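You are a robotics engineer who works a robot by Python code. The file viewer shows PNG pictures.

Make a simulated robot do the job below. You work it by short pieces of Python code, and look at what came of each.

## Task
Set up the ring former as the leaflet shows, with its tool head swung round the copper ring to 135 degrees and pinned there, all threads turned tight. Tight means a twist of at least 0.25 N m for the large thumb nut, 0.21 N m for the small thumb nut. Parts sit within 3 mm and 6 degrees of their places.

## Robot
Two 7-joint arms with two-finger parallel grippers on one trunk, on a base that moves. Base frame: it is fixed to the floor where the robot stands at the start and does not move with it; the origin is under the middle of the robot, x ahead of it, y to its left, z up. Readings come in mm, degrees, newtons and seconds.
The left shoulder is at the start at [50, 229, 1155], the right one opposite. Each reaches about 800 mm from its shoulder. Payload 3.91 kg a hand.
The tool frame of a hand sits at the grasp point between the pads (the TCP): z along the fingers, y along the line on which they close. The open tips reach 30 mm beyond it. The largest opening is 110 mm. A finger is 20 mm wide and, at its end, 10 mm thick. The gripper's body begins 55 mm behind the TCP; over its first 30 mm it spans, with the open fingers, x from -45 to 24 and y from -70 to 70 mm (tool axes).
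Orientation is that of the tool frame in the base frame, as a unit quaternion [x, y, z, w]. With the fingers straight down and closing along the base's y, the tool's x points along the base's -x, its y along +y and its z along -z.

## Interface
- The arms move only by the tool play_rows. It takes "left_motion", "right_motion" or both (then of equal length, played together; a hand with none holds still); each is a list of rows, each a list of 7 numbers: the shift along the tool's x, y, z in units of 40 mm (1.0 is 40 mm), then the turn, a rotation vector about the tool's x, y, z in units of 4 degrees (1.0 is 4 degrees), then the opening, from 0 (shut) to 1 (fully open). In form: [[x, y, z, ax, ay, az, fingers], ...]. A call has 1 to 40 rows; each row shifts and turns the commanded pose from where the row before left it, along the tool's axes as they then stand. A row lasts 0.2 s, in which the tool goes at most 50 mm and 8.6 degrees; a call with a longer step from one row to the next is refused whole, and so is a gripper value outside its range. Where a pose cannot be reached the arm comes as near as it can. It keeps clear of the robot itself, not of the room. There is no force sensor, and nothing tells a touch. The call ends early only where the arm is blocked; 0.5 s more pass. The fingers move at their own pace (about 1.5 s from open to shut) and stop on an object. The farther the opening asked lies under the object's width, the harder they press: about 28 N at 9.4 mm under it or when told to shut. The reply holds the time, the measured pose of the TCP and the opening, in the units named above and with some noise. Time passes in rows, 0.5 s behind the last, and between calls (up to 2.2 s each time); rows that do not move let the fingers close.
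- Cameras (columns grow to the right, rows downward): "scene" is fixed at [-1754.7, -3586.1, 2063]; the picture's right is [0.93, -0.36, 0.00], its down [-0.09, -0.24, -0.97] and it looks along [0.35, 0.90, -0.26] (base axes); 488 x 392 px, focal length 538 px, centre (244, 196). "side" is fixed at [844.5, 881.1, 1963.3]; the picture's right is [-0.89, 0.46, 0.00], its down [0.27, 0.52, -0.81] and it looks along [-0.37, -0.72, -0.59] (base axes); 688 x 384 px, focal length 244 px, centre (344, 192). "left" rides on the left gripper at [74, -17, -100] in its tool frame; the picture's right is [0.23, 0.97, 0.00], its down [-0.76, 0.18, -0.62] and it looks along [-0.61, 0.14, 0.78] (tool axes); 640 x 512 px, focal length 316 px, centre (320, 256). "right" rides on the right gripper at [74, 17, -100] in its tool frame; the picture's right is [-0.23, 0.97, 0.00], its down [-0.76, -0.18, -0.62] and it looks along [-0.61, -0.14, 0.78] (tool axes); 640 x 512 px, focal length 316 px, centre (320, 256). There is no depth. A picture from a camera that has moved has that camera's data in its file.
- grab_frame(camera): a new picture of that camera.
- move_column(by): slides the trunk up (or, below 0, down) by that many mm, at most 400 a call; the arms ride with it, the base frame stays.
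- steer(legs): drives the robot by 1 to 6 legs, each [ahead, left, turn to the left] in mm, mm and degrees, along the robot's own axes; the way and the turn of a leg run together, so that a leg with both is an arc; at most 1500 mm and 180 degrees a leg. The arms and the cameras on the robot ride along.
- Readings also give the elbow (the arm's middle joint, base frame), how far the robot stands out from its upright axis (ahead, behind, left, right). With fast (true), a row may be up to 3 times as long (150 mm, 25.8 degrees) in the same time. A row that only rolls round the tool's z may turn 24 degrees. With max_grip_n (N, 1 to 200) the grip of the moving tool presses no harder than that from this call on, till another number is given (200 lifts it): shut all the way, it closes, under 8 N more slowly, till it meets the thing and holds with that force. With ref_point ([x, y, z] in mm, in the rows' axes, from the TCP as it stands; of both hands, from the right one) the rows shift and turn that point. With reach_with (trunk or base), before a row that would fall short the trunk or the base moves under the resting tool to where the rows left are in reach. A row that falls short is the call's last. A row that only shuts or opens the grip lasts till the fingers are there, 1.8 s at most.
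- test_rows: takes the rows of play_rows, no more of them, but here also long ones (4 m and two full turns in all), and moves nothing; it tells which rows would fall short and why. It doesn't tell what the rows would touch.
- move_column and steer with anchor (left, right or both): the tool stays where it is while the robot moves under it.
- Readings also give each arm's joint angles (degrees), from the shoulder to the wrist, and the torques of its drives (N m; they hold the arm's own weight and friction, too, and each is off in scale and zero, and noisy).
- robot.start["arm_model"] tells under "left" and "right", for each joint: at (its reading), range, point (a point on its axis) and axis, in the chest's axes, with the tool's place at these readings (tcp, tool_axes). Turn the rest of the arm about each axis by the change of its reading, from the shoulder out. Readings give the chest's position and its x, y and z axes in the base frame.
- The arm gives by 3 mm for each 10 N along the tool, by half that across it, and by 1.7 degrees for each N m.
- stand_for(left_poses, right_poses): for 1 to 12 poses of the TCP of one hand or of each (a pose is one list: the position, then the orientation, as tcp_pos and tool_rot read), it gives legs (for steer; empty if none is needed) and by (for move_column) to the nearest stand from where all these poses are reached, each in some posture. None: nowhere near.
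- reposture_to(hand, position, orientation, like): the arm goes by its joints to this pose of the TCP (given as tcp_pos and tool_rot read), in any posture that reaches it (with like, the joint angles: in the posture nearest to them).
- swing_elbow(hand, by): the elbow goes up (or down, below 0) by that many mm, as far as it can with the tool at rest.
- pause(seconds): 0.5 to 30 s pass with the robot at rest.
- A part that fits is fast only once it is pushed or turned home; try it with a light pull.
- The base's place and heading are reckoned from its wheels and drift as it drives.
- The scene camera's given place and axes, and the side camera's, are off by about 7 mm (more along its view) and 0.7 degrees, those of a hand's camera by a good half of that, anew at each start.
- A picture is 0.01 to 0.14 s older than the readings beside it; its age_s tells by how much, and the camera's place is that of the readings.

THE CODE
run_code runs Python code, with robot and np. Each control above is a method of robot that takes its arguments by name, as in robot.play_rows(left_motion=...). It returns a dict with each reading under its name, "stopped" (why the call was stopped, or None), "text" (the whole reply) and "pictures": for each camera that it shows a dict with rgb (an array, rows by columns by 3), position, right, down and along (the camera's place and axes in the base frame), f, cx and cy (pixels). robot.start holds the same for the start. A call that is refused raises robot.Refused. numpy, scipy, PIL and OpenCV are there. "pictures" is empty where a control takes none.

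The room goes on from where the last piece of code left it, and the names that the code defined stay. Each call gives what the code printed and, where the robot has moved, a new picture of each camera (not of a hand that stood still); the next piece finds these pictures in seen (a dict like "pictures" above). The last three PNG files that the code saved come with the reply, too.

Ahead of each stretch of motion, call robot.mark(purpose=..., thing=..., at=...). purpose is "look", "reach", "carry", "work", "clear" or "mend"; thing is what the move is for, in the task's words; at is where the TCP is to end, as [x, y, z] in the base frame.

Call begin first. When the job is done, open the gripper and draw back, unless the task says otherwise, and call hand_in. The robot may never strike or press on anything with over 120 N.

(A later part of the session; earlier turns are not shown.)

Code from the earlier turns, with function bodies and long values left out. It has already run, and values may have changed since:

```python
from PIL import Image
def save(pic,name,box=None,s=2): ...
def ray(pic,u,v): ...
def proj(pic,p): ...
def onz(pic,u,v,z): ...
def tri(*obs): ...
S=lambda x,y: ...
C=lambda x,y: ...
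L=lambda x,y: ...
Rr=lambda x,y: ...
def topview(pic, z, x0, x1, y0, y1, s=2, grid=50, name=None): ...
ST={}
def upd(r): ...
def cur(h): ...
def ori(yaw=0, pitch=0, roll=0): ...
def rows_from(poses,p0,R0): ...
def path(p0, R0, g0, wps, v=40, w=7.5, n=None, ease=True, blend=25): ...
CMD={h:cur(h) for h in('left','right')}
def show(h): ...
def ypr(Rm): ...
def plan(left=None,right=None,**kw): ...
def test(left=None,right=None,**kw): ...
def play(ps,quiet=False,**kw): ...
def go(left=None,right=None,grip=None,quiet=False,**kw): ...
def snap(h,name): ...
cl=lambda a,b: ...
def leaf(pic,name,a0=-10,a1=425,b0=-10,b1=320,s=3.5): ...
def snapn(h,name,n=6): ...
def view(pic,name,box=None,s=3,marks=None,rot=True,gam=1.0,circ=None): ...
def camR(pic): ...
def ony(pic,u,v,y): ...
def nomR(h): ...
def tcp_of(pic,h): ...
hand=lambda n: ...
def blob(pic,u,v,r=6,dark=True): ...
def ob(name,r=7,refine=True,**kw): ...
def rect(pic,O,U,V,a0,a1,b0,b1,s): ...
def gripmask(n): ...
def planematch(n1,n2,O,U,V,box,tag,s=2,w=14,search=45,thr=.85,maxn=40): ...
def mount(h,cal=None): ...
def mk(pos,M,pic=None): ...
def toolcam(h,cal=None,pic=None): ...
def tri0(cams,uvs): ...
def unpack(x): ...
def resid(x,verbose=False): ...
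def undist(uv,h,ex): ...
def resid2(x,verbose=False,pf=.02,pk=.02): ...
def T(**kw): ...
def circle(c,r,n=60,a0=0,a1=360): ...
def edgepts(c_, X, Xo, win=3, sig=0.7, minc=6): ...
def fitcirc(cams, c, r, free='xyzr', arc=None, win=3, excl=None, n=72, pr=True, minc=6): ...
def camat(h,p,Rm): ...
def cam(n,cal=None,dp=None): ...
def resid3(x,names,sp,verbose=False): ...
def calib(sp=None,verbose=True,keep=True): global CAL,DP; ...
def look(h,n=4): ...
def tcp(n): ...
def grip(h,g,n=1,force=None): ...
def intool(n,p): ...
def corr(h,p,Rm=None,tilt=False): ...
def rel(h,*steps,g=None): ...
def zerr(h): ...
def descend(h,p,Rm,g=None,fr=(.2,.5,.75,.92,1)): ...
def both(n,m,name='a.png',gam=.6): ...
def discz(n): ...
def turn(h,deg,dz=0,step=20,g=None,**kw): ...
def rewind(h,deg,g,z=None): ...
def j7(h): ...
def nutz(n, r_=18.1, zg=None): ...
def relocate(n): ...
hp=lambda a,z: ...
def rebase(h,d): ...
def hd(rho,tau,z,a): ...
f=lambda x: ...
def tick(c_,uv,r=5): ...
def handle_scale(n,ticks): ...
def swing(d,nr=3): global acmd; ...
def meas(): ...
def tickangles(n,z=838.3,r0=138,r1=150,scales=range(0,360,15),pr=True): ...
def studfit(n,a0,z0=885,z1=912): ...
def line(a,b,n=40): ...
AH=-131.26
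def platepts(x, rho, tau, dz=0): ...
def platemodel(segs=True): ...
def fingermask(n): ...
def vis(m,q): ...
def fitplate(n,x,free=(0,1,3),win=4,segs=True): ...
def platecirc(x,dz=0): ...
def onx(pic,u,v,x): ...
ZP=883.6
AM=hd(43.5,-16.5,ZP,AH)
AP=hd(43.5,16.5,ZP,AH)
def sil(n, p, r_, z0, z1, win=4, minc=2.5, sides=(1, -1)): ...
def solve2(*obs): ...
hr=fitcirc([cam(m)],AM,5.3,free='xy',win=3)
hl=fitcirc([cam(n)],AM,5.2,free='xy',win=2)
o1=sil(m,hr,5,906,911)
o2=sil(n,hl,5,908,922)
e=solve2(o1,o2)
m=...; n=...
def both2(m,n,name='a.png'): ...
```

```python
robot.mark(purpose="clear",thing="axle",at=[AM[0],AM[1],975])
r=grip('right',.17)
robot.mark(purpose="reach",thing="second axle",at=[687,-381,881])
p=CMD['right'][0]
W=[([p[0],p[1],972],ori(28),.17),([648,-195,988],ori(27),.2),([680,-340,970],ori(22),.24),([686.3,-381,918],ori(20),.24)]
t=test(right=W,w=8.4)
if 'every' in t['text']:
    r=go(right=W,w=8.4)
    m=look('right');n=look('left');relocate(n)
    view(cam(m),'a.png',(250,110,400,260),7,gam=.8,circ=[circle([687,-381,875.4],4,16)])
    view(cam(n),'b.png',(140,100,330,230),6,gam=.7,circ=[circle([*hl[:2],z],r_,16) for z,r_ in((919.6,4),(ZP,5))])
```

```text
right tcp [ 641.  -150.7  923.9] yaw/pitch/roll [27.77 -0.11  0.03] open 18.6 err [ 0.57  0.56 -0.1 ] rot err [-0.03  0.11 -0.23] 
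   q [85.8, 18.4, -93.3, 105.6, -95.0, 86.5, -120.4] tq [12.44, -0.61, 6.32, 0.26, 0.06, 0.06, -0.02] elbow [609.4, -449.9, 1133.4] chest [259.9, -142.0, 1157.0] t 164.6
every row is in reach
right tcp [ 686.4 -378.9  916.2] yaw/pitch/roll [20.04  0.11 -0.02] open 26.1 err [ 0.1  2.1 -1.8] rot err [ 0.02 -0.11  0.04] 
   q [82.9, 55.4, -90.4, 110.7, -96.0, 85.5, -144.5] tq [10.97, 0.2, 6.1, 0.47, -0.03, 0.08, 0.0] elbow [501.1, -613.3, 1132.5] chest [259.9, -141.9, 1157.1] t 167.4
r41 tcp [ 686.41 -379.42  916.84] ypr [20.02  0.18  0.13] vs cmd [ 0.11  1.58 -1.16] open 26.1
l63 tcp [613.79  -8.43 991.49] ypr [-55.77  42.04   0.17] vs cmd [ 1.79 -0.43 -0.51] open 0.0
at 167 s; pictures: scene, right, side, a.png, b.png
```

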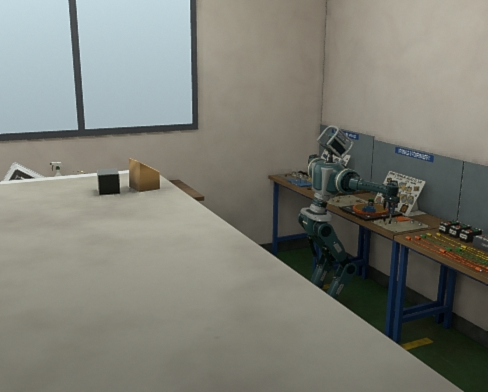

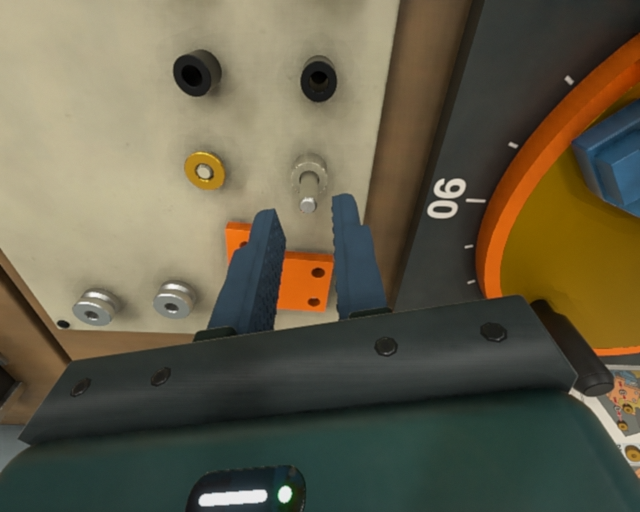

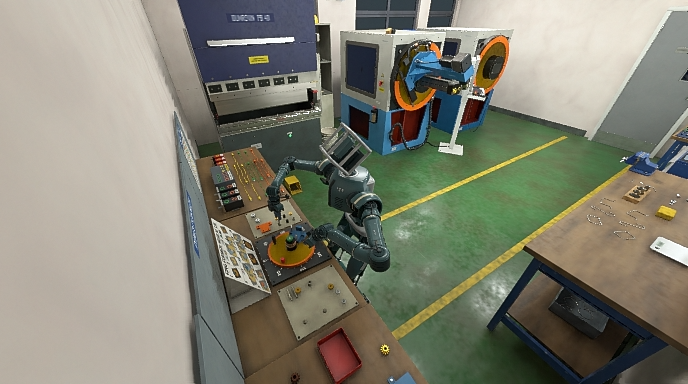

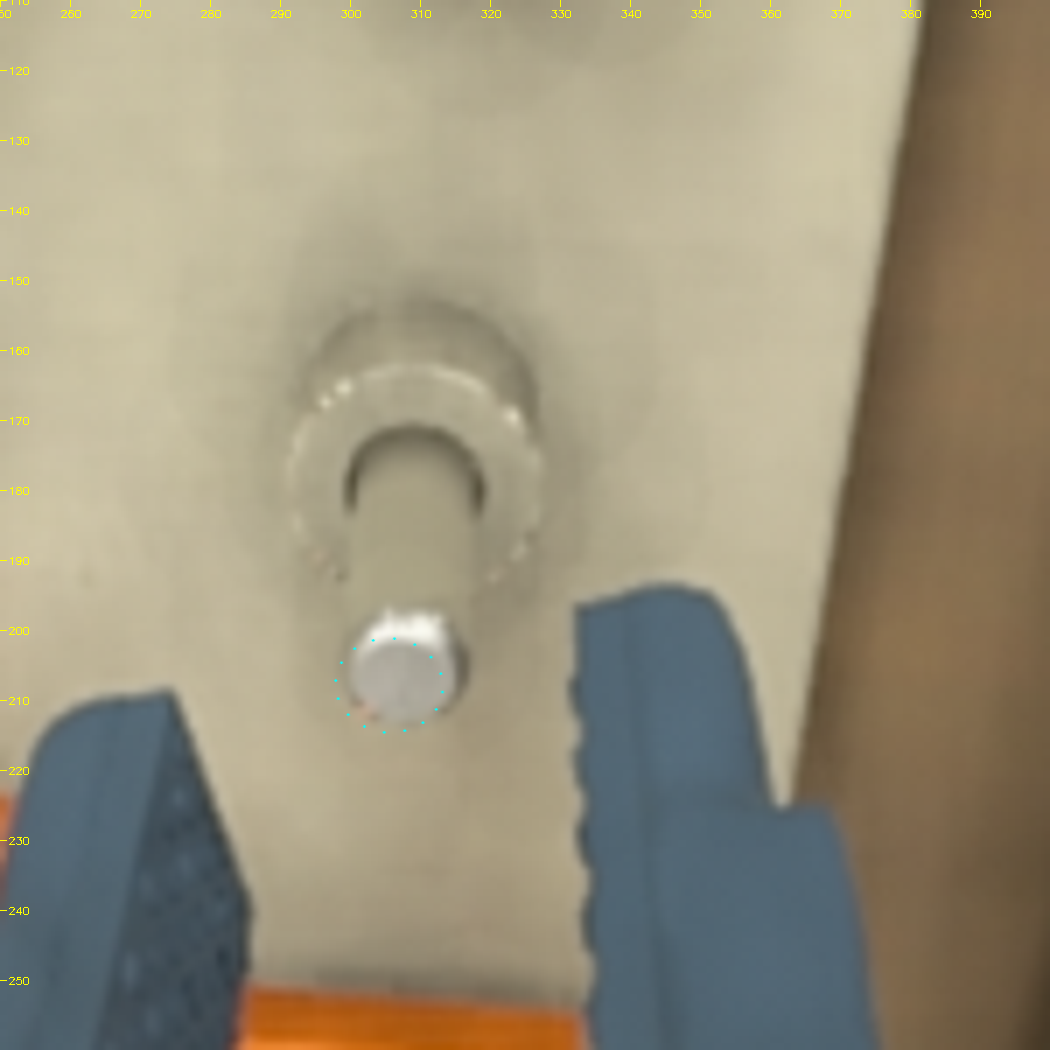

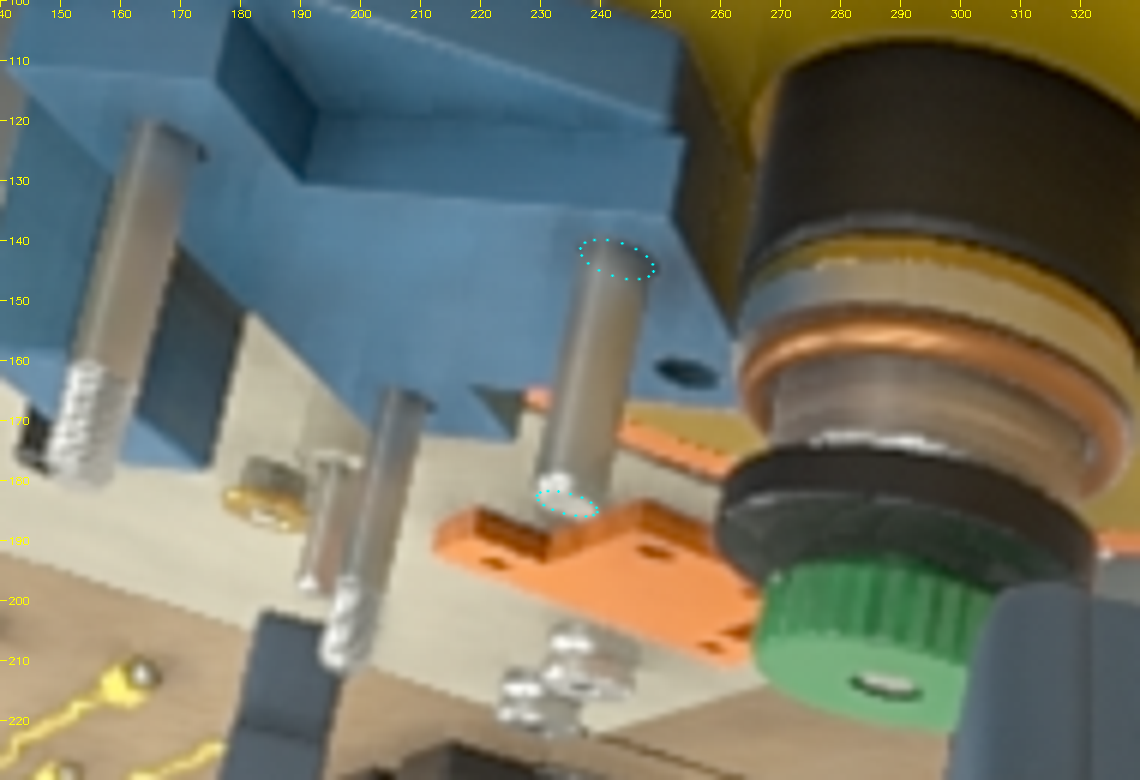

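```python
import inspect
print(CMD)
n=look('right'); print(n, tcp(n))
view(cam(n),'a.png')
```

```text
{'left': (array([612.,  -8., 992.]), Rotation.from_matrix(array([[-0.42,  0.83,  0.37],
                            [ 0.62,  0.56, -0.55],
                            [-0.67,  0.  , -0.74]]))), 'right': (array([ 686.3, -381. ,  918. ]), Rotation.from_matrix(array([[-0.94, -0.34,  0.  ],
                            [-0.34,  0.94,  0.  ],
                            [-0.  ,  0.  , -1.  ]])))}
r42 tcp [ 686.41 -379.42  916.84] ypr [20.02  0.18  0.13] vs cmd [ 0.11  1.58 -1.16] open 26.1
r42 (array([ 686.41, -379.42,  916.84]), Rotation.from_matrix(array([[-0.94, -0.34,  0.  ],
                            [-0.34,  0.94,  0.  ],
                            [-0.  ,  0.  , -1.  ]])))
at 167 s; pictures: a.png
```

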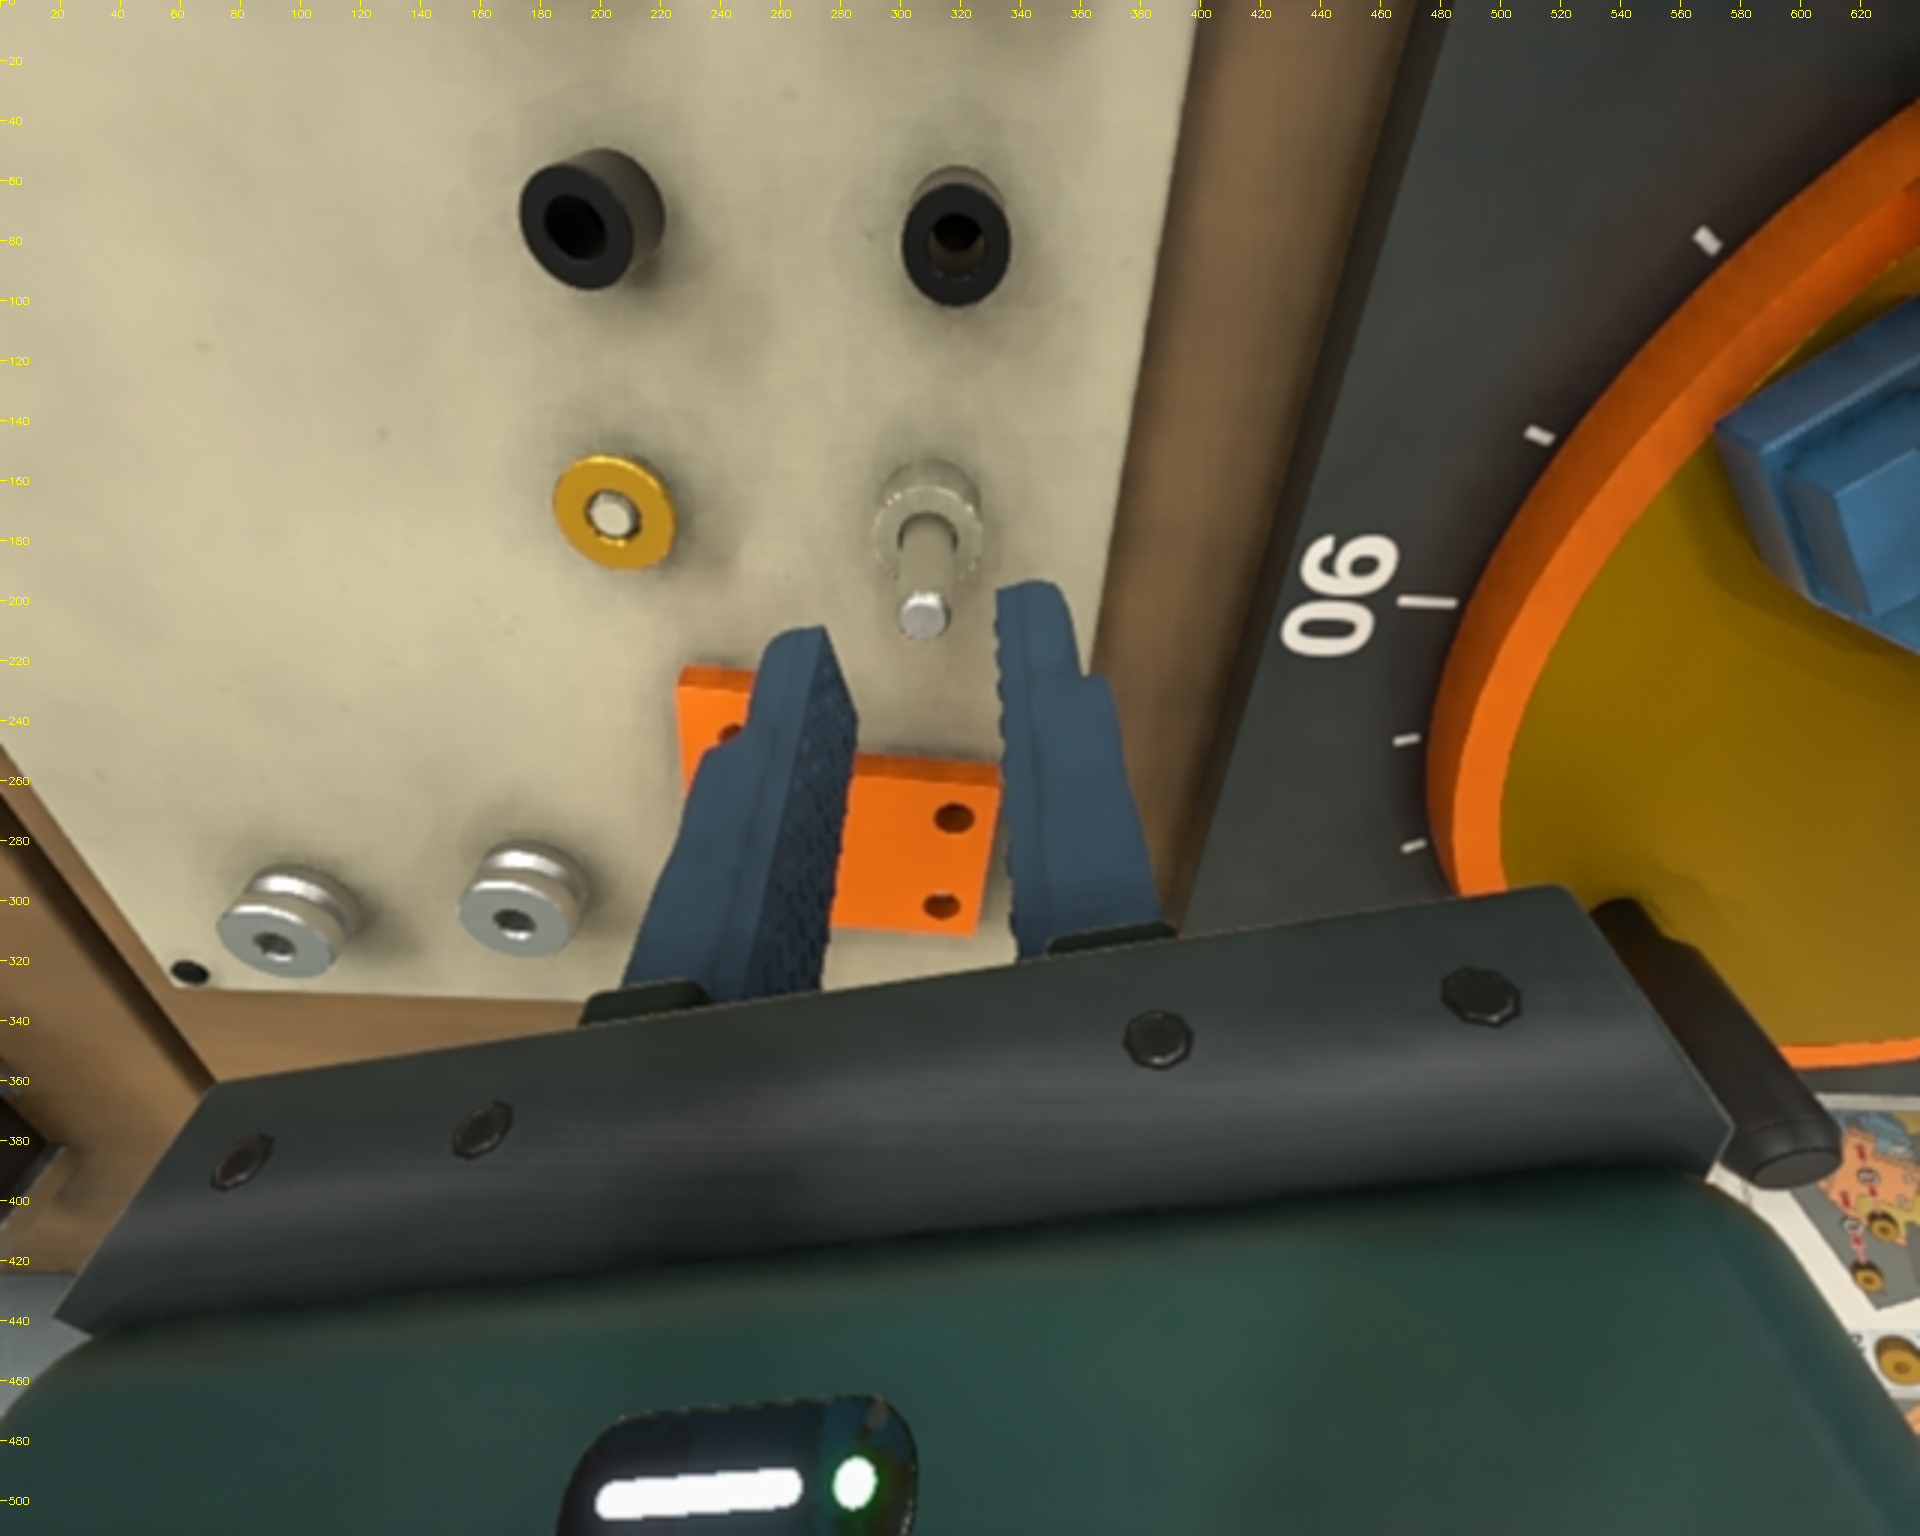

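```python
print(onz(cam('r42'),307.6,205.5,875.4), intool('r42',onz(cam('r42'),307.6,205.5,875.4)))
robot.mark(purpose='reach',thing='second steel axle',at=[686.4,-380.5,882])
descend('right',(686.3,-381.2,882),ori(20),g=.24)
n=look('right'); print(zerr('right'))
view(cam(n),'a.png',(235,140,385,290),6,gam=.8)
```

```text
[ 685.42 -380.08  875.4 ] [ 1.29 -0.37 41.43]
right tcp [ 685.3 -380.1  881.8] yaw/pitch/roll [20.04  0.02  0.11] open 26.1 err [-1.   1.1 -0.2] rot err [0.11 0.02 0.04] 
   q [79.1, 54.7, -92.1, 109.2, -99.7, 81.6, -144.7] tq [11.08, 0.59, 6.02, 0.55, -0.02, 0.01, 0.01] elbow [502.5, -616.1, 1115.9] chest [260.0, -142.0, 1157.1] t 168.7
r43 tcp [ 686.19 -379.38  882.06] ypr [20.04  0.19 -0.  ] vs cmd [-0.11  1.82  0.06] open 26.1
-0.20000000000004547
at 169 s; pictures: scene, right, side, a.png
```

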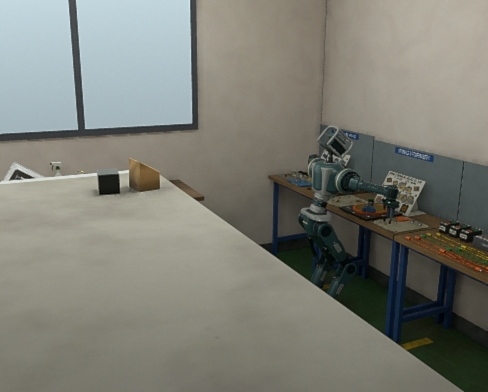

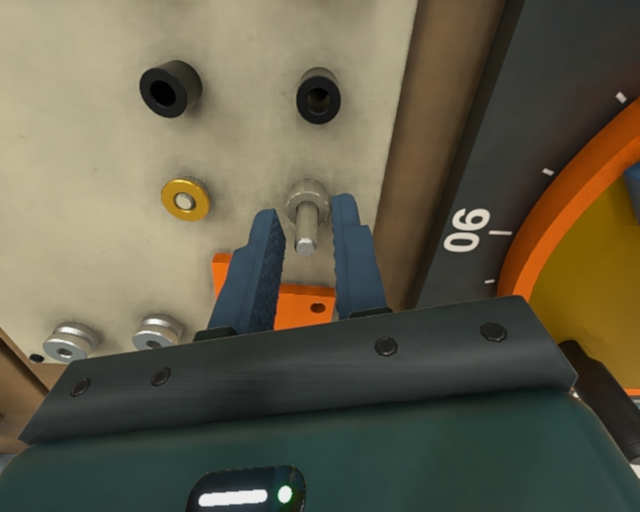

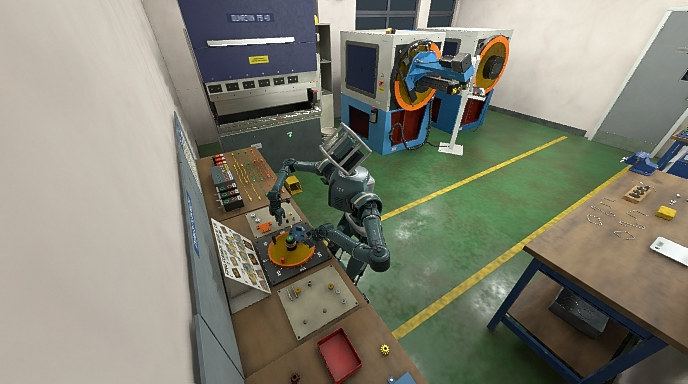

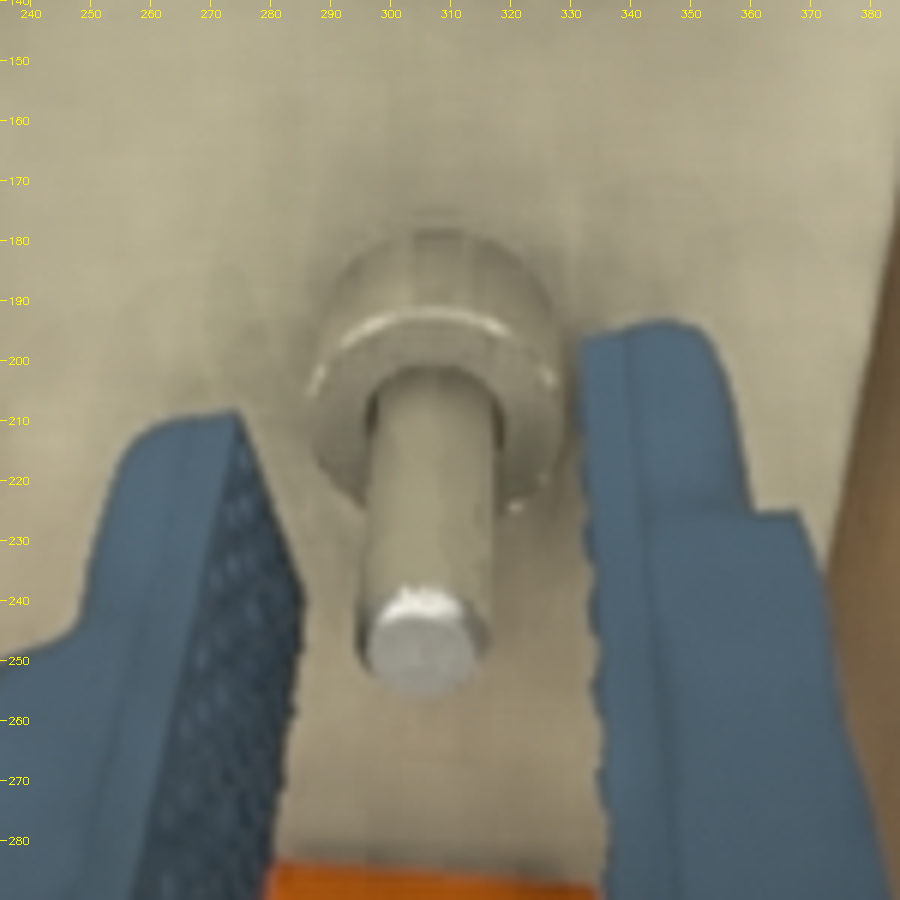

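```python
p,e=T(r42=(307.6,205.5),r43=(305.3,248.8)); print(p,e,intool('r43',p))
p=onz(cam('r43'),305.3,248.8,875.4); print(p,intool('r43',p))
```

```text
[ 680.99 -380.2   883.21] [[0.2, 0.0], [-0.2, -0.0]] [ 5.16  1.01 -1.17]
[ 686.95 -379.85  875.4 ] [-0.53 -0.71  6.66]
at 169 s; pictures: none, as the robot has not moved
```

```python
grip('right',0)
n=look('right')
view(cam(n),'a.png',(235,140,385,290),6,gam=.8)
print(ST['right_opening'])
for y in (55,60,65,69):
    print(y, test(right=[((686.3,-381.2,915),ori(20),0),((680,-320,985),ori(30),0),((665,-200,995),ori(y-5),0),((663.5,-174,958),ori(y),0)]))
```

```text
right tcp [ 687.2 -380.8  882.2] yaw/pitch/roll [20.04  0.11 -0.02] open 8.3 err [0.9 0.4 0.2] rot err [ 0.02 -0.11  0.04] 
   q [79.1, 54.7, -92.1, 109.1, -99.7, 81.6, -144.8] tq [11.21, 1.46, 6.13, 0.92, 0.06, 0.06, -0.04] elbow [501.7, -612.3, 1117.2] chest [259.9, -142.0, 1157.1] t 169.5
r44 tcp [ 687.03 -379.91  881.69] ypr [19.96  0.22  0.18] vs cmd [ 0.73  1.29 -0.31] open 8.3
8.3
every row is in reach
55 {'stopped': None, 'text': 'every row is in reach', 'every row is in reach': '', 'pictures': {}}
every row is in reach
60 {'stopped': None, 'text': 'every row is in reach', 'every row is in reach': '', 'pictures': {}}
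every row is in reach
65 {'stopped': None, 'text': 'every row is in reach', 'every row is in reach': '', 'pictures': {}}
every row is in reach
69 {'stopped': None, 'text': 'every row is in reach', 'every row is in reach': '', 'pictures': {}}
at 170 s; pictures: scene, right, side, a.png
```

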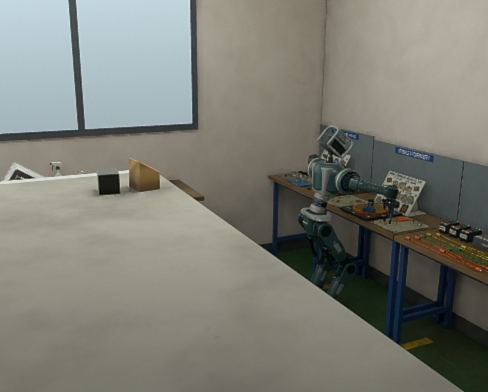

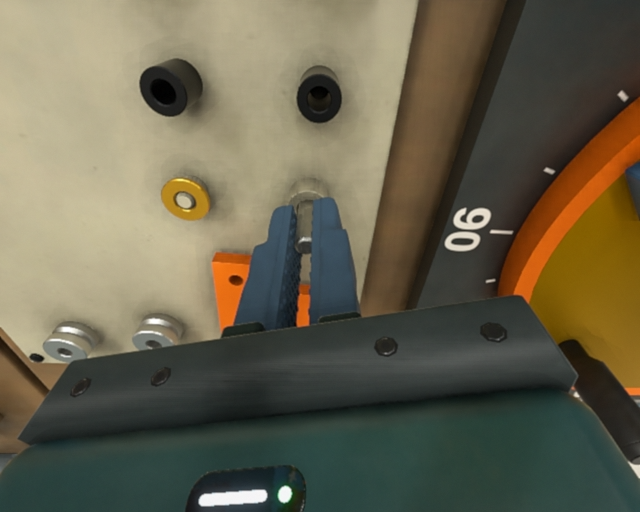

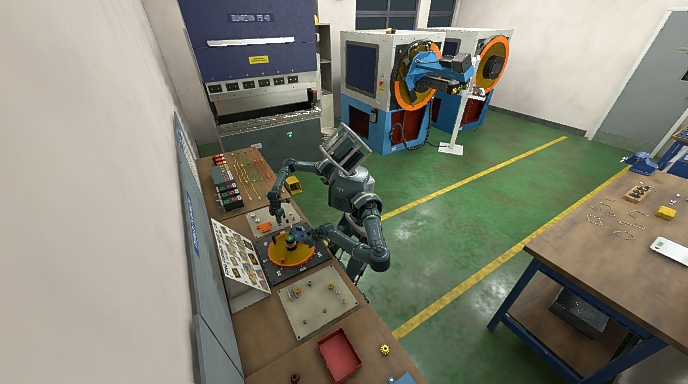

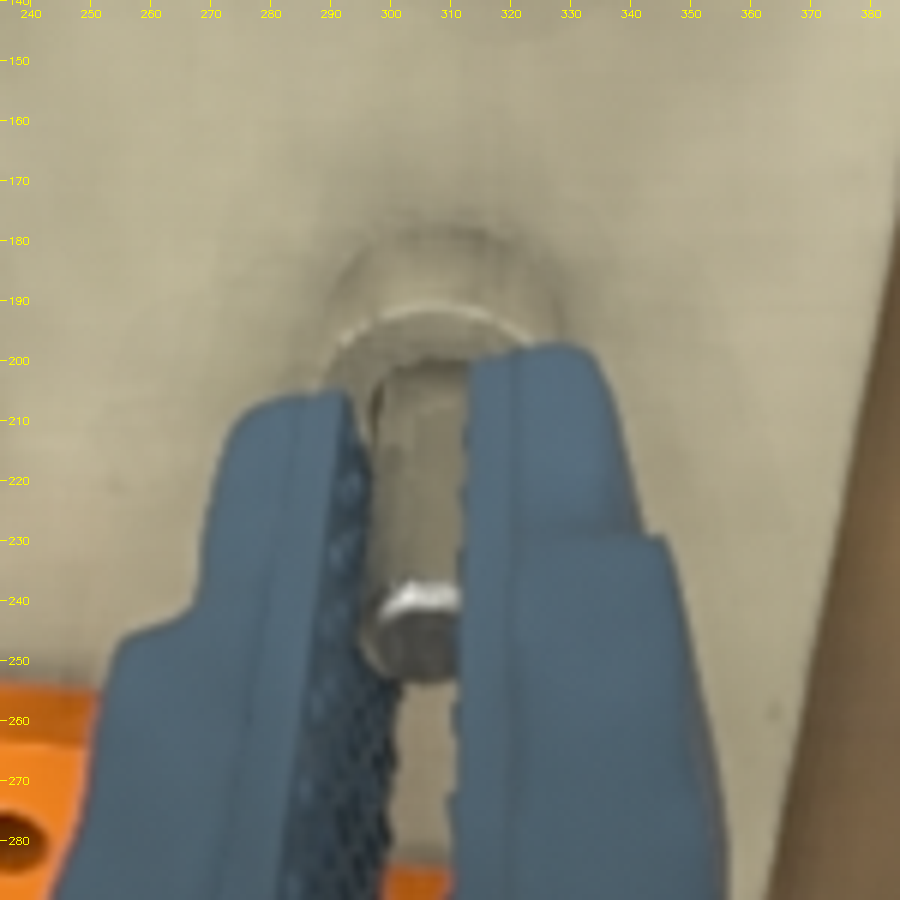

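```python
robot.mark(purpose='carry',thing='second steel axle',at=[663.5,-174,925])
go(right=[((686.3,-381.2,892),ori(20),0),((686.3,-381.2,918),ori(20),0),((682,-330,980),ori(30),0),((670,-230,995),ori(52),0),((664.5,-183,985),ori(62),0),((663.6,-174.2,970),ori(63),0),((663.6,-174.2,958),ori(63),0)])
m=look('right'); n=look('left'); both2(m,n)
```

```text
right tcp [ 663.  -173.6  959.1] yaw/pitch/roll [62.93  0.16  0.04] open 8.9 err [-0.6  0.6  1.1] rot err [ 0.16 -0.04 -0.07] 
   q [88.4, 22.0, -89.6, 104.6, -91.6, 90.1, -160.4] tq [13.01, 0.3, 6.48, 0.3, 0.1, 0.15, 0.0] elbow [604.7, -469.2, 1151.7] chest [259.9, -141.9, 1156.9] t 171.9
r45 tcp [ 663.16 -173.34  958.69] ypr [62.85  0.2  -0.05] vs cmd [-0.44  0.86  0.69] open 8.9
l64 tcp [613.73  -8.43 991.49] ypr [-55.77  42.03   0.17] vs cmd [ 1.73 -0.43 -0.51] open 0.0
at 172 s; pictures: scene, right, side, a.png
```

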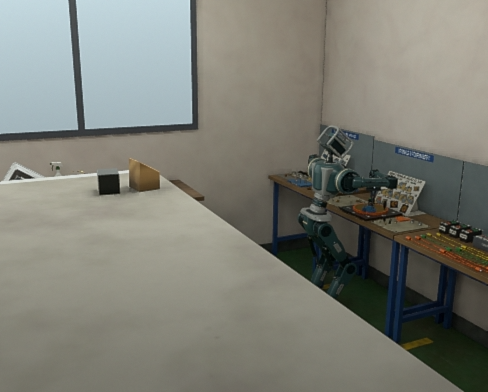

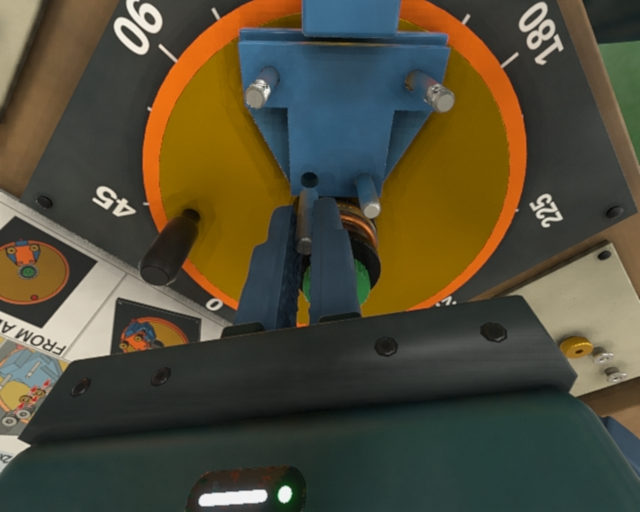

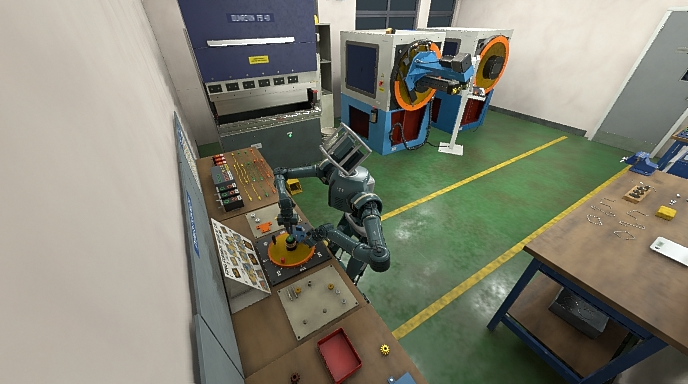

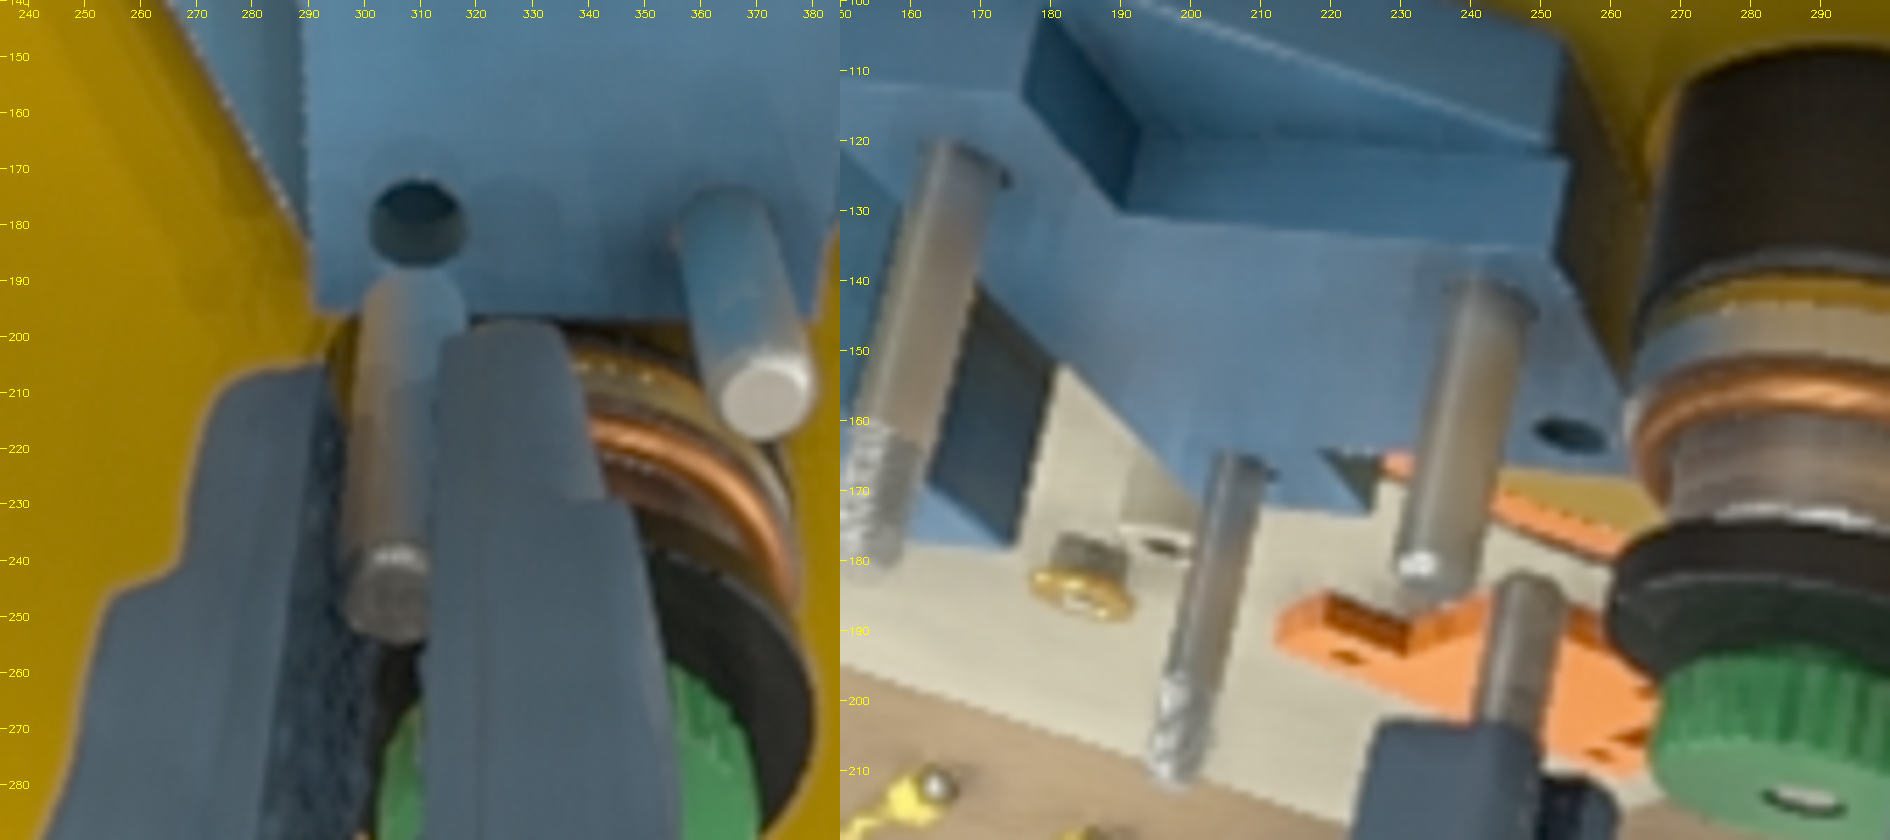

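```python
def axoff(m,n,hr,hl,zb):
    a=fitcirc([cam(m)],onz(cam(m),*hr,ZP),5.3,free='xy',win=2.5)
    b=fitcirc([cam(n)],onz(cam(n),*hl,ZP),5.3,free='xy',win=2)
    o1=sil(m,a[:2],5,zb+2,zb+10,win=4); o2=sil(n,b[:2],5,zb+3,zb+18,win=4)
    print(o1,o2,solve2(o1,o2)); return a,b
HR,HL=axoff('r45','l64',(309.5,180),(254.2,162),904.5)
a=view(cam('r45'),None,(280,160,340,220),12,gam=.7,circ=[circle(HR[:3],5.3,24),circle(np.r_[HR[:2],904.5],5,24)]);b=view(cam('l64'),None,(220,150,280,210),12,gam=.7,circ=[circle(HL[:3],5.3,24),circle(np.r_[HL[:2],904.5],5,24),circle(np.r_[HL[:2],924.5],5,24)]);Image.fromarray(np.hstack([a,b])).save('a.png')
```

```text
circle [ 664.17 -173.11  883.6 ] d 10.60 n 72 in 69 mad 0.15
   circle [ 664.57 -173.69  883.6 ] d 10.60 n 68 in 55 mad 0.17
(np.float64(-0.7857841097382179), array([-0.71,  0.7 ]), array([-1.69,  0.12])) (np.float64(-1.4686661376169525), array([0.89, 0.46]), array([-1.74, -1.2 ])) [-0.7  -1.83]
at 172 s; pictures: a.png
```

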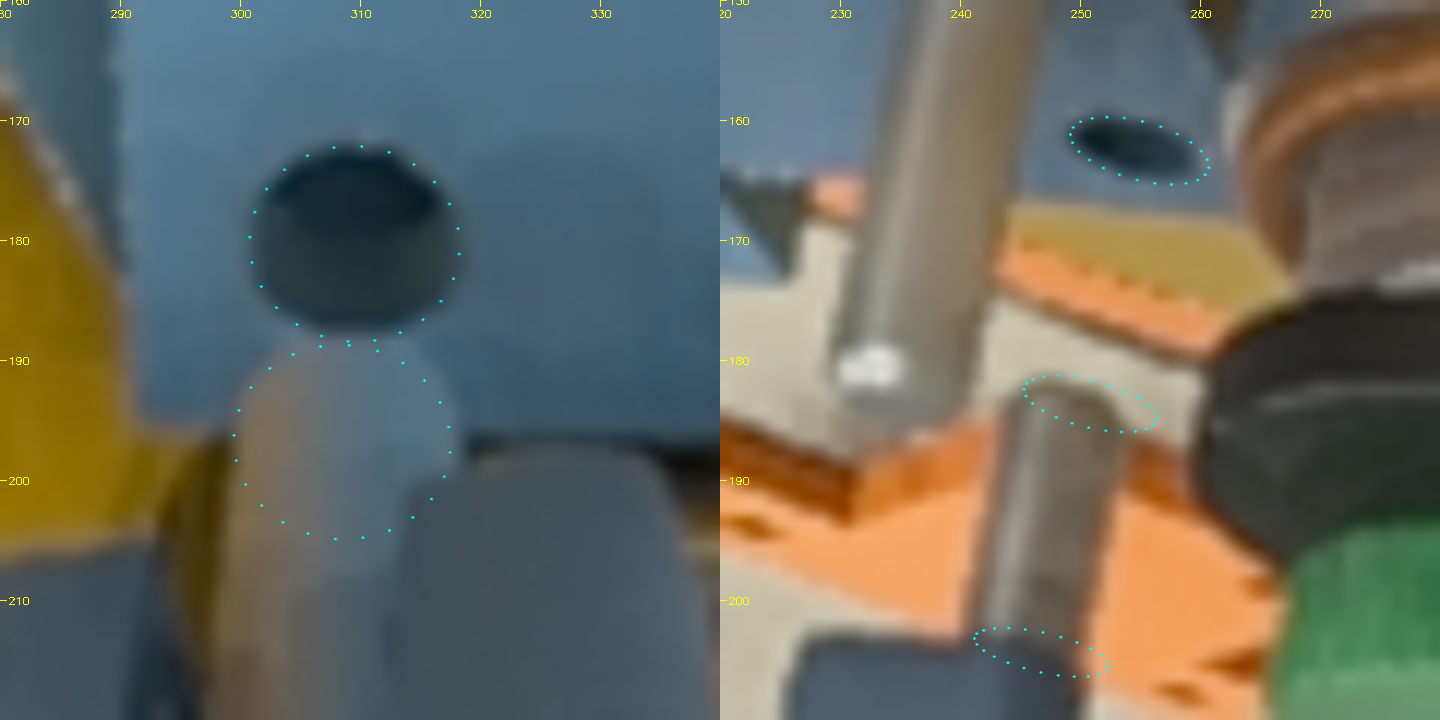

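```python
descend('right',CMD['right'][0]+[1.1,1.0,-18],CMD['right'][1],fr=(.35,.7,.92,1))
m=look('right'); n=look('left')
zb=tcp(m)[0][2]-54.2
o2=sil(n,HL[:2],5,zb+3,zb+18,win=3); print(o2)
HR2=relocate
c_=cam(m)
a=view(cam(m),None,(280,160,340,220),12,gam=.7);b=view(cam(n),None,(220,140,280,200),12,gam=.7,circ=[circle(HL[:3],5.3,24),circle(np.r_[HL[:2],zb+20],5,24)]);Image.fromarray(np.hstack([a,b])).save('a.png')
```

```text
right tcp [ 664.9 -172.1  940.6] yaw/pitch/roll [62.93  0.16  0.04] open 8.9 err [0.2 1.1 0.6] rot err [ 0.16 -0.04 -0.07] 
   q [86.7, 21.7, -90.9, 103.8, -93.6, 88.6, -160.6] tq [12.85, -0.39, 6.36, 0.03, 0.02, 0.01, -0.05] elbow [601.7, -468.7, 1134.6] chest [259.9, -142.0, 1156.9] t 173.2
r46 tcp [ 664.99 -172.    940.48] ypr [62.83  0.09  0.03] vs cmd [0.29 1.2  0.48] open 8.9
l65 tcp [613.8   -8.39 991.49] ypr [-55.76  42.04   0.17] vs cmd [ 1.8  -0.39 -0.51] open 0.0
(np.float64(0.5633180374755253), array([0.89, 0.46]), array([0.29, 0.84]))
at 173 s; pictures: scene, right, side, a.png
```

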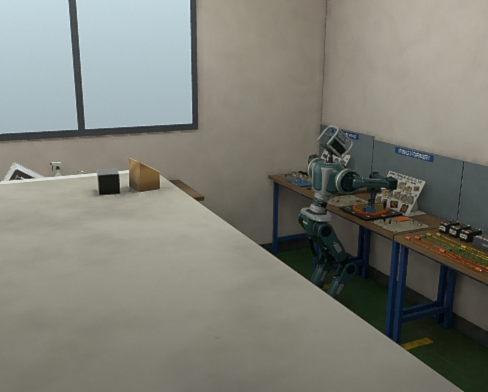

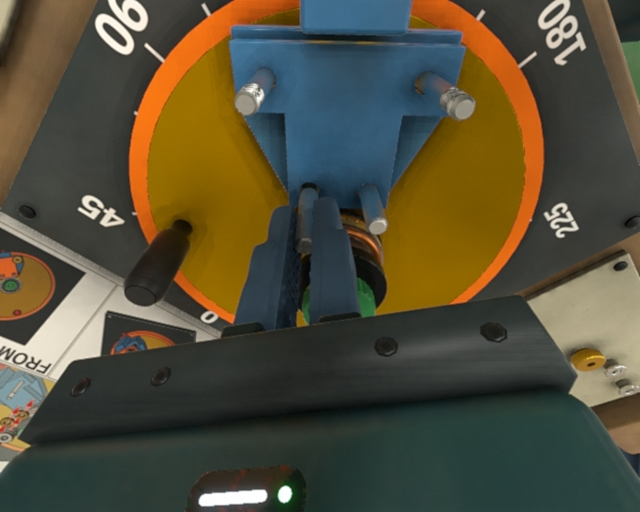

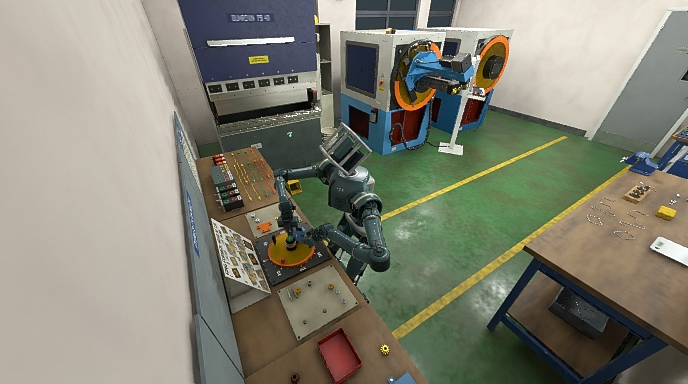

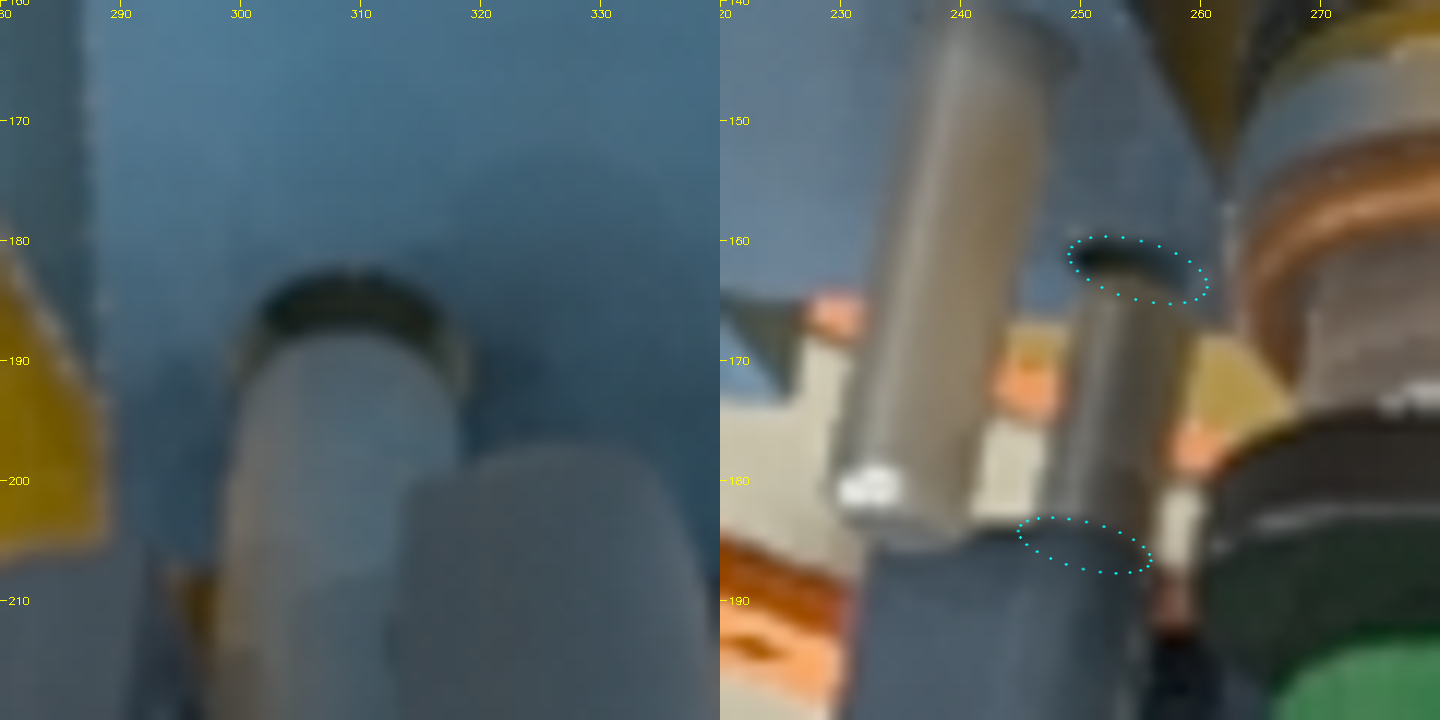

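```python
play({'right':rel('right',(-.3,-.3,-2.5),(0,0,-2.5),(0,0,-2.5))})
print(zerr('right'))
if zerr('right')<1.6 and ST['right_torques'][0]>10.5 if 'right_torques' in ST else False:
    pass
print([k for k in ST if 'right' in k])
```

```text
right tcp [ 664.4 -172.5  931.7] yaw/pitch/roll [62.93 -0.    0.  ] open 8.9 err [-0.   1.  -0.8] rot err [ 0.    0.   -0.07] 
   q [85.9, 21.7, -91.5, 103.8, -94.4, 87.9, -160.6] tq [12.8, 0.08, 6.5, 0.58, -0.03, -0.11, -0.01] elbow [604.0, -466.6, 1134.0] chest [259.9, -142.0, 1156.9] t 174.2
-0.7999999999999545
['right_tcp_pos', 'right_tool_rot', 'right_opening', 'right_joint angles', 'right_joint torques', 'right_elbow', "right joints allow a turn about the tool's z of"]
at 174 s; pictures: scene, right, side
```

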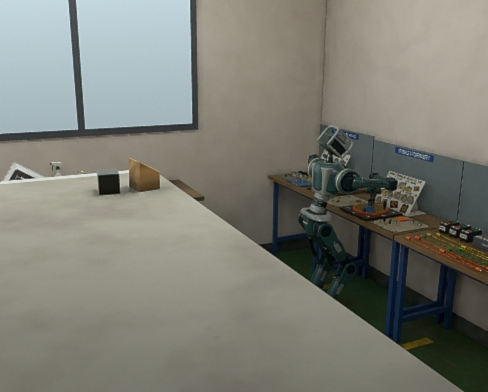

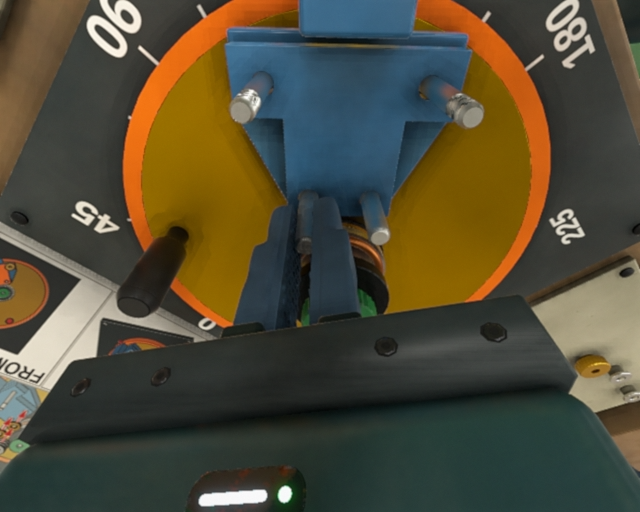

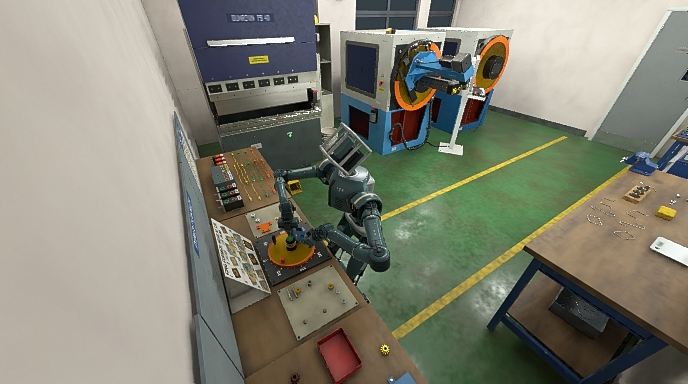

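```python
play({'right':rel('right',(0,0,-3.5),(0,0,-3),(0,0,-2))})
m=look('right'); n=look('left'); both2(m,n)
```

```text
right tcp [ 665.7 -172.7  926.3] yaw/pitch/roll [62.77  0.1  -0.06] open 8.9 err [1.3 0.8 2.3] rot err [ 0.06 -0.1  -0.23] 
   q [85.3, 21.7, -92.0, 103.6, -95.2, 87.3, -160.7] tq [11.84, -0.62, 5.65, -0.07, -0.12, -0.13, -0.05] elbow [600.4, -466.0, 1131.8] chest [259.8, -142.0, 1157.0] t 175.0
r47 tcp [ 665.39 -172.61  926.2 ] ypr [62.78  0.22 -0.2 ] vs cmd [0.99 0.89 2.2 ] open 8.9
l66 tcp [613.69  -8.43 991.59] ypr [-55.78  42.04   0.18] vs cmd [ 1.69 -0.43 -0.41] open 0.0
at 175 s; pictures: scene, right, side, a.png
```

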